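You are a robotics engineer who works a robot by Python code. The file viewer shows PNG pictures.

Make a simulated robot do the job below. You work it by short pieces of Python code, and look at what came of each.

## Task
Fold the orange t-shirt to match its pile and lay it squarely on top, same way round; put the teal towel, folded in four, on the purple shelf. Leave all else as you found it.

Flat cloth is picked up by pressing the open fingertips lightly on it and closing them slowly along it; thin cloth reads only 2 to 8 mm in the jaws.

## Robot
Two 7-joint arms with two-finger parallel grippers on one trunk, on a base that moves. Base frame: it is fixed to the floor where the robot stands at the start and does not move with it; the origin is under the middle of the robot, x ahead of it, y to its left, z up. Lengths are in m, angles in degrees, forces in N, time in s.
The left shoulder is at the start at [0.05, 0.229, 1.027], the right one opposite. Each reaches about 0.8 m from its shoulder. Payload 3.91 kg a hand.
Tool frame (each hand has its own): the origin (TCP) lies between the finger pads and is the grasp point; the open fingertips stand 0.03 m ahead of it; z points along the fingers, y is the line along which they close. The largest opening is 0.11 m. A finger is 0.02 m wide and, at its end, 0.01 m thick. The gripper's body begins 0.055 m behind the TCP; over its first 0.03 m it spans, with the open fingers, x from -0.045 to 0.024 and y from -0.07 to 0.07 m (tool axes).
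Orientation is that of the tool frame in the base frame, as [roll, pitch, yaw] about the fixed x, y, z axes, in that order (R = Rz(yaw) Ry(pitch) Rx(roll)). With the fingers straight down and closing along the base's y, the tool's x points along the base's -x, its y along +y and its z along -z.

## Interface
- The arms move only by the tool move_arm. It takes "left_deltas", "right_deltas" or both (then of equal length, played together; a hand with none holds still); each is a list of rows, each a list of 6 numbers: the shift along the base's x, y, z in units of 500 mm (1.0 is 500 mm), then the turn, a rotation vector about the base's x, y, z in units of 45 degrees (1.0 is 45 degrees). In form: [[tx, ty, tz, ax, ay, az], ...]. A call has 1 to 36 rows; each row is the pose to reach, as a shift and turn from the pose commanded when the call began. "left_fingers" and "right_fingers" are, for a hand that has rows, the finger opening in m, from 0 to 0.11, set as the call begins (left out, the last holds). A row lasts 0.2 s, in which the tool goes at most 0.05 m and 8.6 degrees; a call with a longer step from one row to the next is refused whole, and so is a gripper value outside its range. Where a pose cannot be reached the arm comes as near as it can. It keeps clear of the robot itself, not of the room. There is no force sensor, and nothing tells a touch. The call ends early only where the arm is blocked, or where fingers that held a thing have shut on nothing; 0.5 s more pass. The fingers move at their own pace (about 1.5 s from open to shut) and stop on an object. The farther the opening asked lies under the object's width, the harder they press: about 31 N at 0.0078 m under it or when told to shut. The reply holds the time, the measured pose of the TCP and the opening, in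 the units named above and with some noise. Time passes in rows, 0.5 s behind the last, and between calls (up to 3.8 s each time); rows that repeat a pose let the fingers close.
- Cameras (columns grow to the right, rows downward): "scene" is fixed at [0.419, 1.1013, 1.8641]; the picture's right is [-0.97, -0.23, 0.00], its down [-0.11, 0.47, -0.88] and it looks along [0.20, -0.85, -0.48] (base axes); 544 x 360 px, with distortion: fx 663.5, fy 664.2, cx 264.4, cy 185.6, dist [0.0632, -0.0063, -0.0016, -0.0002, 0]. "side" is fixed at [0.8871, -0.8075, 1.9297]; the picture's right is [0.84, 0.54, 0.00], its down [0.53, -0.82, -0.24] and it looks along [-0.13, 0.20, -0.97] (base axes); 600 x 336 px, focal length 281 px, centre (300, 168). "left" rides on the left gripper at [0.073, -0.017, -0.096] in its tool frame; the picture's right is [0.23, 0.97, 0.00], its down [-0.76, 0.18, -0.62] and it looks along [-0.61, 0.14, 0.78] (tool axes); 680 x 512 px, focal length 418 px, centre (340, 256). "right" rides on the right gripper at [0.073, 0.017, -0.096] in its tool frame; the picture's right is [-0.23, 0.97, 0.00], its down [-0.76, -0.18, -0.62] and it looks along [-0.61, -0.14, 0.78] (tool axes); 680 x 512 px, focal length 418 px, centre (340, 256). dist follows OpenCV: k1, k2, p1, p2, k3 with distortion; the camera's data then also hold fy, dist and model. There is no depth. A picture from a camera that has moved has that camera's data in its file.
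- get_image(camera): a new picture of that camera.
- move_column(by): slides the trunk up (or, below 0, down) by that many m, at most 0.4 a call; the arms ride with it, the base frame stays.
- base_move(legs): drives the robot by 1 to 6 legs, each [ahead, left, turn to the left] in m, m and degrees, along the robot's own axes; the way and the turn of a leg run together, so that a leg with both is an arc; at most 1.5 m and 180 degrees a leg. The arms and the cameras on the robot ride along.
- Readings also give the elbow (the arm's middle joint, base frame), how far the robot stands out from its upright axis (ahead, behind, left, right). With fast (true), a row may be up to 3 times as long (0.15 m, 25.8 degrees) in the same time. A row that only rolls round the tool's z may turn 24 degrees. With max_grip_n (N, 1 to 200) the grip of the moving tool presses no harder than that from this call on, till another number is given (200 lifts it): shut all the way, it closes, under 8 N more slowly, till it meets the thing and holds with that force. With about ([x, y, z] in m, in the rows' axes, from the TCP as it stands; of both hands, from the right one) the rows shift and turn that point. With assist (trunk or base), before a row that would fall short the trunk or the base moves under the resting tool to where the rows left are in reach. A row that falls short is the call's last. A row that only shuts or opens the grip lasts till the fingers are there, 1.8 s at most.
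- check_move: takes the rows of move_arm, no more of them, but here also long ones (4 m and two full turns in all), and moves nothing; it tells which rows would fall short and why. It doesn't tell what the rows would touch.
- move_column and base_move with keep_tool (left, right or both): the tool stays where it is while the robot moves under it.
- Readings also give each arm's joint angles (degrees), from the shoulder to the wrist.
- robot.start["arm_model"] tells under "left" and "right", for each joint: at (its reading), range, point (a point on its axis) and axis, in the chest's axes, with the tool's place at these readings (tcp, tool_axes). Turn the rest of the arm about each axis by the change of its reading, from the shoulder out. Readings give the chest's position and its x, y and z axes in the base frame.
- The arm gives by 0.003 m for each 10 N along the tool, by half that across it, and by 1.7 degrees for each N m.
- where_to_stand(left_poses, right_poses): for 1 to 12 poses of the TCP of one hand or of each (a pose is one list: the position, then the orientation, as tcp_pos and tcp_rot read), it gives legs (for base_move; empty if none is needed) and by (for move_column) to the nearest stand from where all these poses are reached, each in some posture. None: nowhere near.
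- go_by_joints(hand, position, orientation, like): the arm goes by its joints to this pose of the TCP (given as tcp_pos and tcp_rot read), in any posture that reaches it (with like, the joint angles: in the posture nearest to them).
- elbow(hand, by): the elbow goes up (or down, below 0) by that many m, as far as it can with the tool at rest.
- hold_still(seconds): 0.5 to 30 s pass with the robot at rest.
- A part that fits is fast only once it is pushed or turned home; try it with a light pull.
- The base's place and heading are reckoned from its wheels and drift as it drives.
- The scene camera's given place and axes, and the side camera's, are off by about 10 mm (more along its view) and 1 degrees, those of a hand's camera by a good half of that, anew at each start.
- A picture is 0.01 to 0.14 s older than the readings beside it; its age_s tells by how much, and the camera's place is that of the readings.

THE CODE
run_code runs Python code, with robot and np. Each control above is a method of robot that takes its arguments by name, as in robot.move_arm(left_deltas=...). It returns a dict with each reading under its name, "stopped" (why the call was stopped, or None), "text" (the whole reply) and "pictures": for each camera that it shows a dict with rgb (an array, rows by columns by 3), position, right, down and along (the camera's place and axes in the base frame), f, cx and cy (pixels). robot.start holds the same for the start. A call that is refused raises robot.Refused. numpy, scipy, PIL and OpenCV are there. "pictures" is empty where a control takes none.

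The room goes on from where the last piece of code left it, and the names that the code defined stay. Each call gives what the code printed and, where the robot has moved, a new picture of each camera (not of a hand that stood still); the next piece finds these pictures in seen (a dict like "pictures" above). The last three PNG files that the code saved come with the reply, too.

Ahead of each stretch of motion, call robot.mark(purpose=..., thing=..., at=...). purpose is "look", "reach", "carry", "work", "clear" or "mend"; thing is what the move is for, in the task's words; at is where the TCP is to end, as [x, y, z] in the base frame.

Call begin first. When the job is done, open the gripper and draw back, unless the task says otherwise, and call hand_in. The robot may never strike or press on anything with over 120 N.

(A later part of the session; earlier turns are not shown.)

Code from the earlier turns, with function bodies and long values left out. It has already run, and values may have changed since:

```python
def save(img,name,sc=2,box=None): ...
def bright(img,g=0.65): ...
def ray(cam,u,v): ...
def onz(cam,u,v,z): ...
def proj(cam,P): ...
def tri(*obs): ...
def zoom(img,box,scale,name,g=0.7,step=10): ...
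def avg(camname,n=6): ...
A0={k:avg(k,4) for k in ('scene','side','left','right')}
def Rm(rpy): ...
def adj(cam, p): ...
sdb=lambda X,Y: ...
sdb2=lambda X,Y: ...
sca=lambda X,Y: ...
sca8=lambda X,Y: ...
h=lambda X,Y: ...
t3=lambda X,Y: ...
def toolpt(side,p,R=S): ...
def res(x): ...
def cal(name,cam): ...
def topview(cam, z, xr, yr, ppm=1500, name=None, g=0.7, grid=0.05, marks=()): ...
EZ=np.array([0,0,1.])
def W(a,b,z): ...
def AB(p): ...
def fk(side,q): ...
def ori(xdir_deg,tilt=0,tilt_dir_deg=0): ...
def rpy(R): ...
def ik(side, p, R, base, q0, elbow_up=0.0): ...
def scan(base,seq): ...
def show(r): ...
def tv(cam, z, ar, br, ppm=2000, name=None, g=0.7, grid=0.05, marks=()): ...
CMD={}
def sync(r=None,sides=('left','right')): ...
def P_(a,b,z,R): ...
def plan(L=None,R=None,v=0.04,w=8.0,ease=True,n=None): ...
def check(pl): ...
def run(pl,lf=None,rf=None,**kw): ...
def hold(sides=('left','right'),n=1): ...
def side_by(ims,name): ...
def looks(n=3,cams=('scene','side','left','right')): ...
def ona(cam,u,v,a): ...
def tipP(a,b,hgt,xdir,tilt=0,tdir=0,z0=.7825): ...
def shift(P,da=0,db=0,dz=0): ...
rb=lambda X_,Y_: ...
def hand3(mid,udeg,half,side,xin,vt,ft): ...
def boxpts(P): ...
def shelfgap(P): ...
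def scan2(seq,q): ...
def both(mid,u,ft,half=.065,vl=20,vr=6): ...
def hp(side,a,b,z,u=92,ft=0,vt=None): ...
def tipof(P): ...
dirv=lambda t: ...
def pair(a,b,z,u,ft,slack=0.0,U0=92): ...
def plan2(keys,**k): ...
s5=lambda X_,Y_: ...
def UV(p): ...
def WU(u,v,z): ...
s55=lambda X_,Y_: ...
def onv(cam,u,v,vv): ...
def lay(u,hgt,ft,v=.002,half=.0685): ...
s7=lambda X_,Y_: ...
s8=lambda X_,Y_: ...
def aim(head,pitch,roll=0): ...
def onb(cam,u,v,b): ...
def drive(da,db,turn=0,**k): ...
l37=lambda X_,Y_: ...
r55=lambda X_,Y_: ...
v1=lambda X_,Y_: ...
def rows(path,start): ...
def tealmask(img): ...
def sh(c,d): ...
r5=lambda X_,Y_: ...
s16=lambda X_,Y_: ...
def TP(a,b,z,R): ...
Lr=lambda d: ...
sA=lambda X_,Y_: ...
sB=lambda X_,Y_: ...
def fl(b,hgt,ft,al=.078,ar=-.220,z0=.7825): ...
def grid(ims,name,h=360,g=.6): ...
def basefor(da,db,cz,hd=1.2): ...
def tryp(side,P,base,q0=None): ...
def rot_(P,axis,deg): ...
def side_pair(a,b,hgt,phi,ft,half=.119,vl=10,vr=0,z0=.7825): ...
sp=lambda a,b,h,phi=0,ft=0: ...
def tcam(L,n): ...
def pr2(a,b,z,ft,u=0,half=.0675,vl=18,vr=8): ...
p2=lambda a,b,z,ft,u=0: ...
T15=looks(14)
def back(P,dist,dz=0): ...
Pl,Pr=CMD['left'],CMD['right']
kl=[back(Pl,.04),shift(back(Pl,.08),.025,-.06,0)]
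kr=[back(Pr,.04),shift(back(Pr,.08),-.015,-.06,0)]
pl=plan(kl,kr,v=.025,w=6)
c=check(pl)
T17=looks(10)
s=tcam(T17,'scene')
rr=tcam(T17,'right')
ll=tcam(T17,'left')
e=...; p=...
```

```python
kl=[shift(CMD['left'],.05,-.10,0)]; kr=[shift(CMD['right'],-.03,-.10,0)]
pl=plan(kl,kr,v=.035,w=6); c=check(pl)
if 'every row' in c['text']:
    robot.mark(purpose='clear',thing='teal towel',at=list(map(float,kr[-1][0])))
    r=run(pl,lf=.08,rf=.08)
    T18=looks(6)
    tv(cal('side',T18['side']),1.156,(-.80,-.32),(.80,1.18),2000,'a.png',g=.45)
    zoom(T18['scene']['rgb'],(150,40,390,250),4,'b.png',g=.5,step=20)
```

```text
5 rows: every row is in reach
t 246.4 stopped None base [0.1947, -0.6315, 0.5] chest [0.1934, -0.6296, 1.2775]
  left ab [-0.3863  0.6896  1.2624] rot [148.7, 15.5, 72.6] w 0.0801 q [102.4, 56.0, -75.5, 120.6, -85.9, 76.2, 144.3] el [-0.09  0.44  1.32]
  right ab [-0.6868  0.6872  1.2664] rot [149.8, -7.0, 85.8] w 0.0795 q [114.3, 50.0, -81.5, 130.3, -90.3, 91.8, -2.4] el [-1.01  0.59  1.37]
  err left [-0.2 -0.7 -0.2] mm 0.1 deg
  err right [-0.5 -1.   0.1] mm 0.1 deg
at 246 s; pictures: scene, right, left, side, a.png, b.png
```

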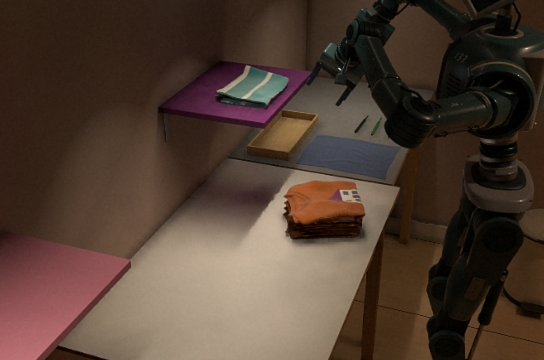

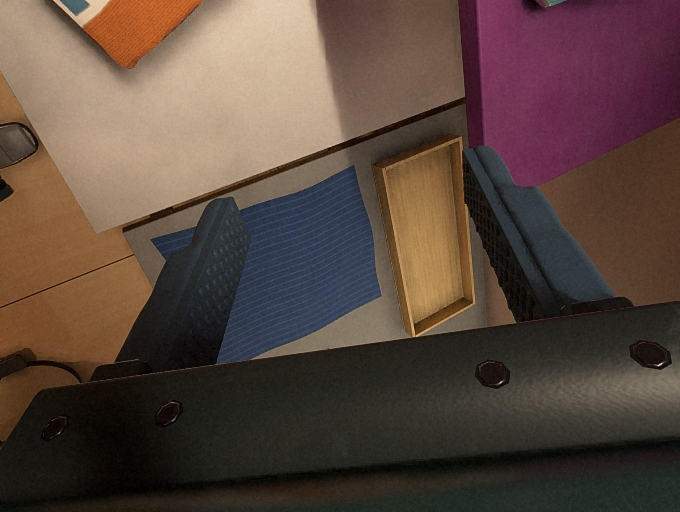

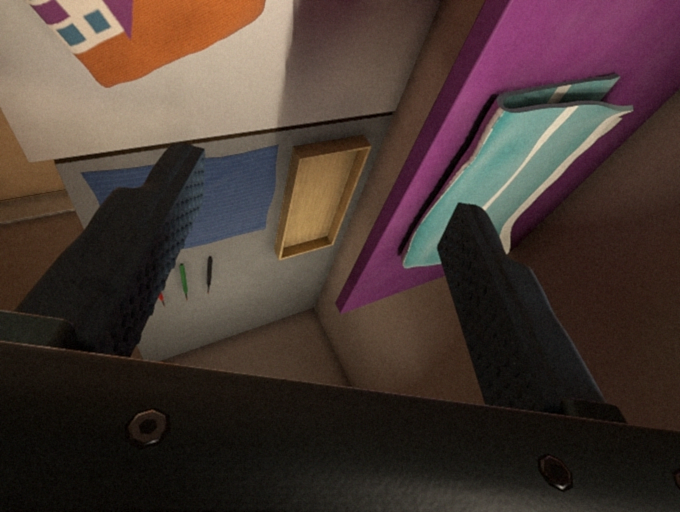

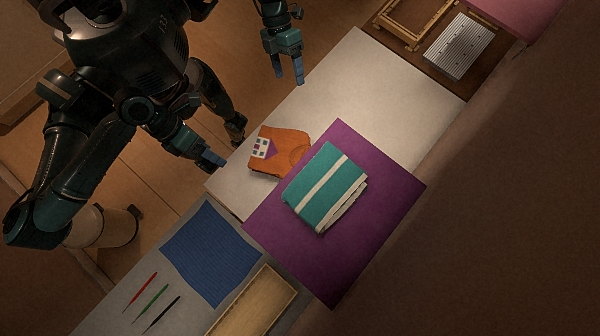

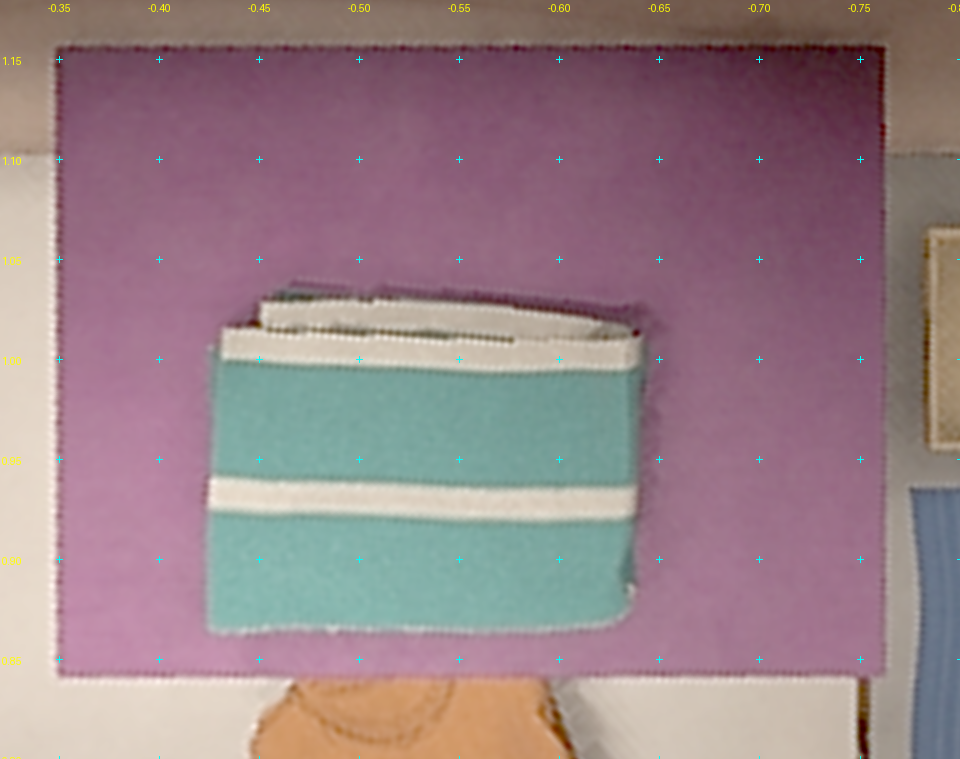

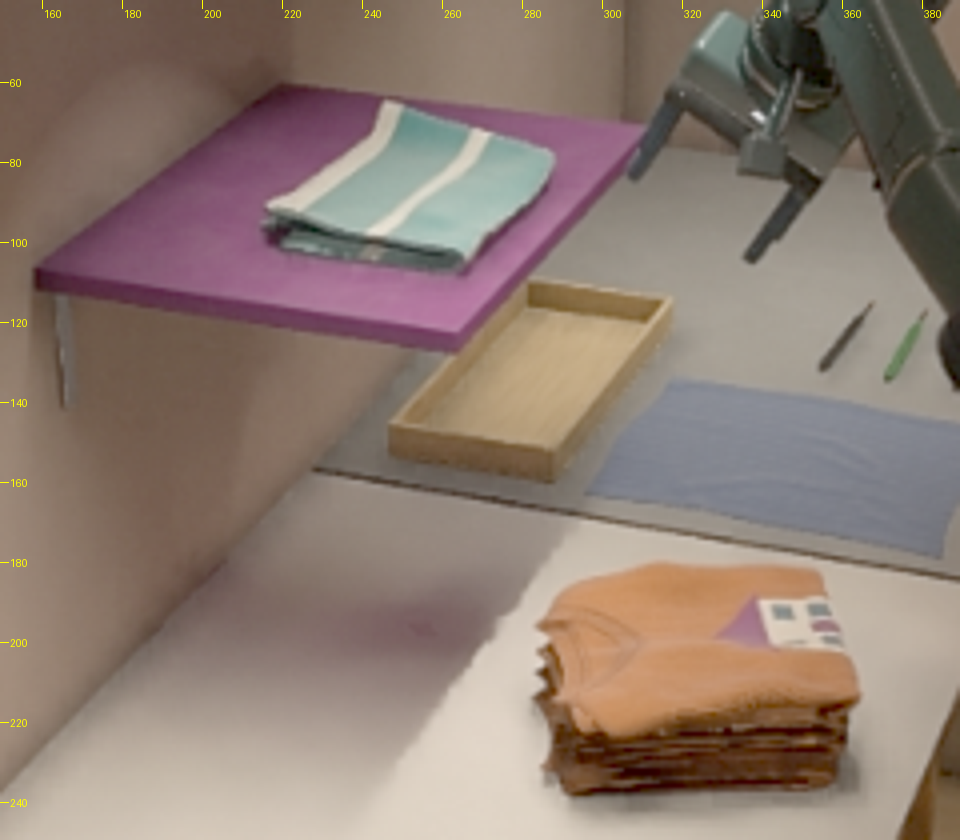

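Request:
hand_in()

```text
Handed in.
```

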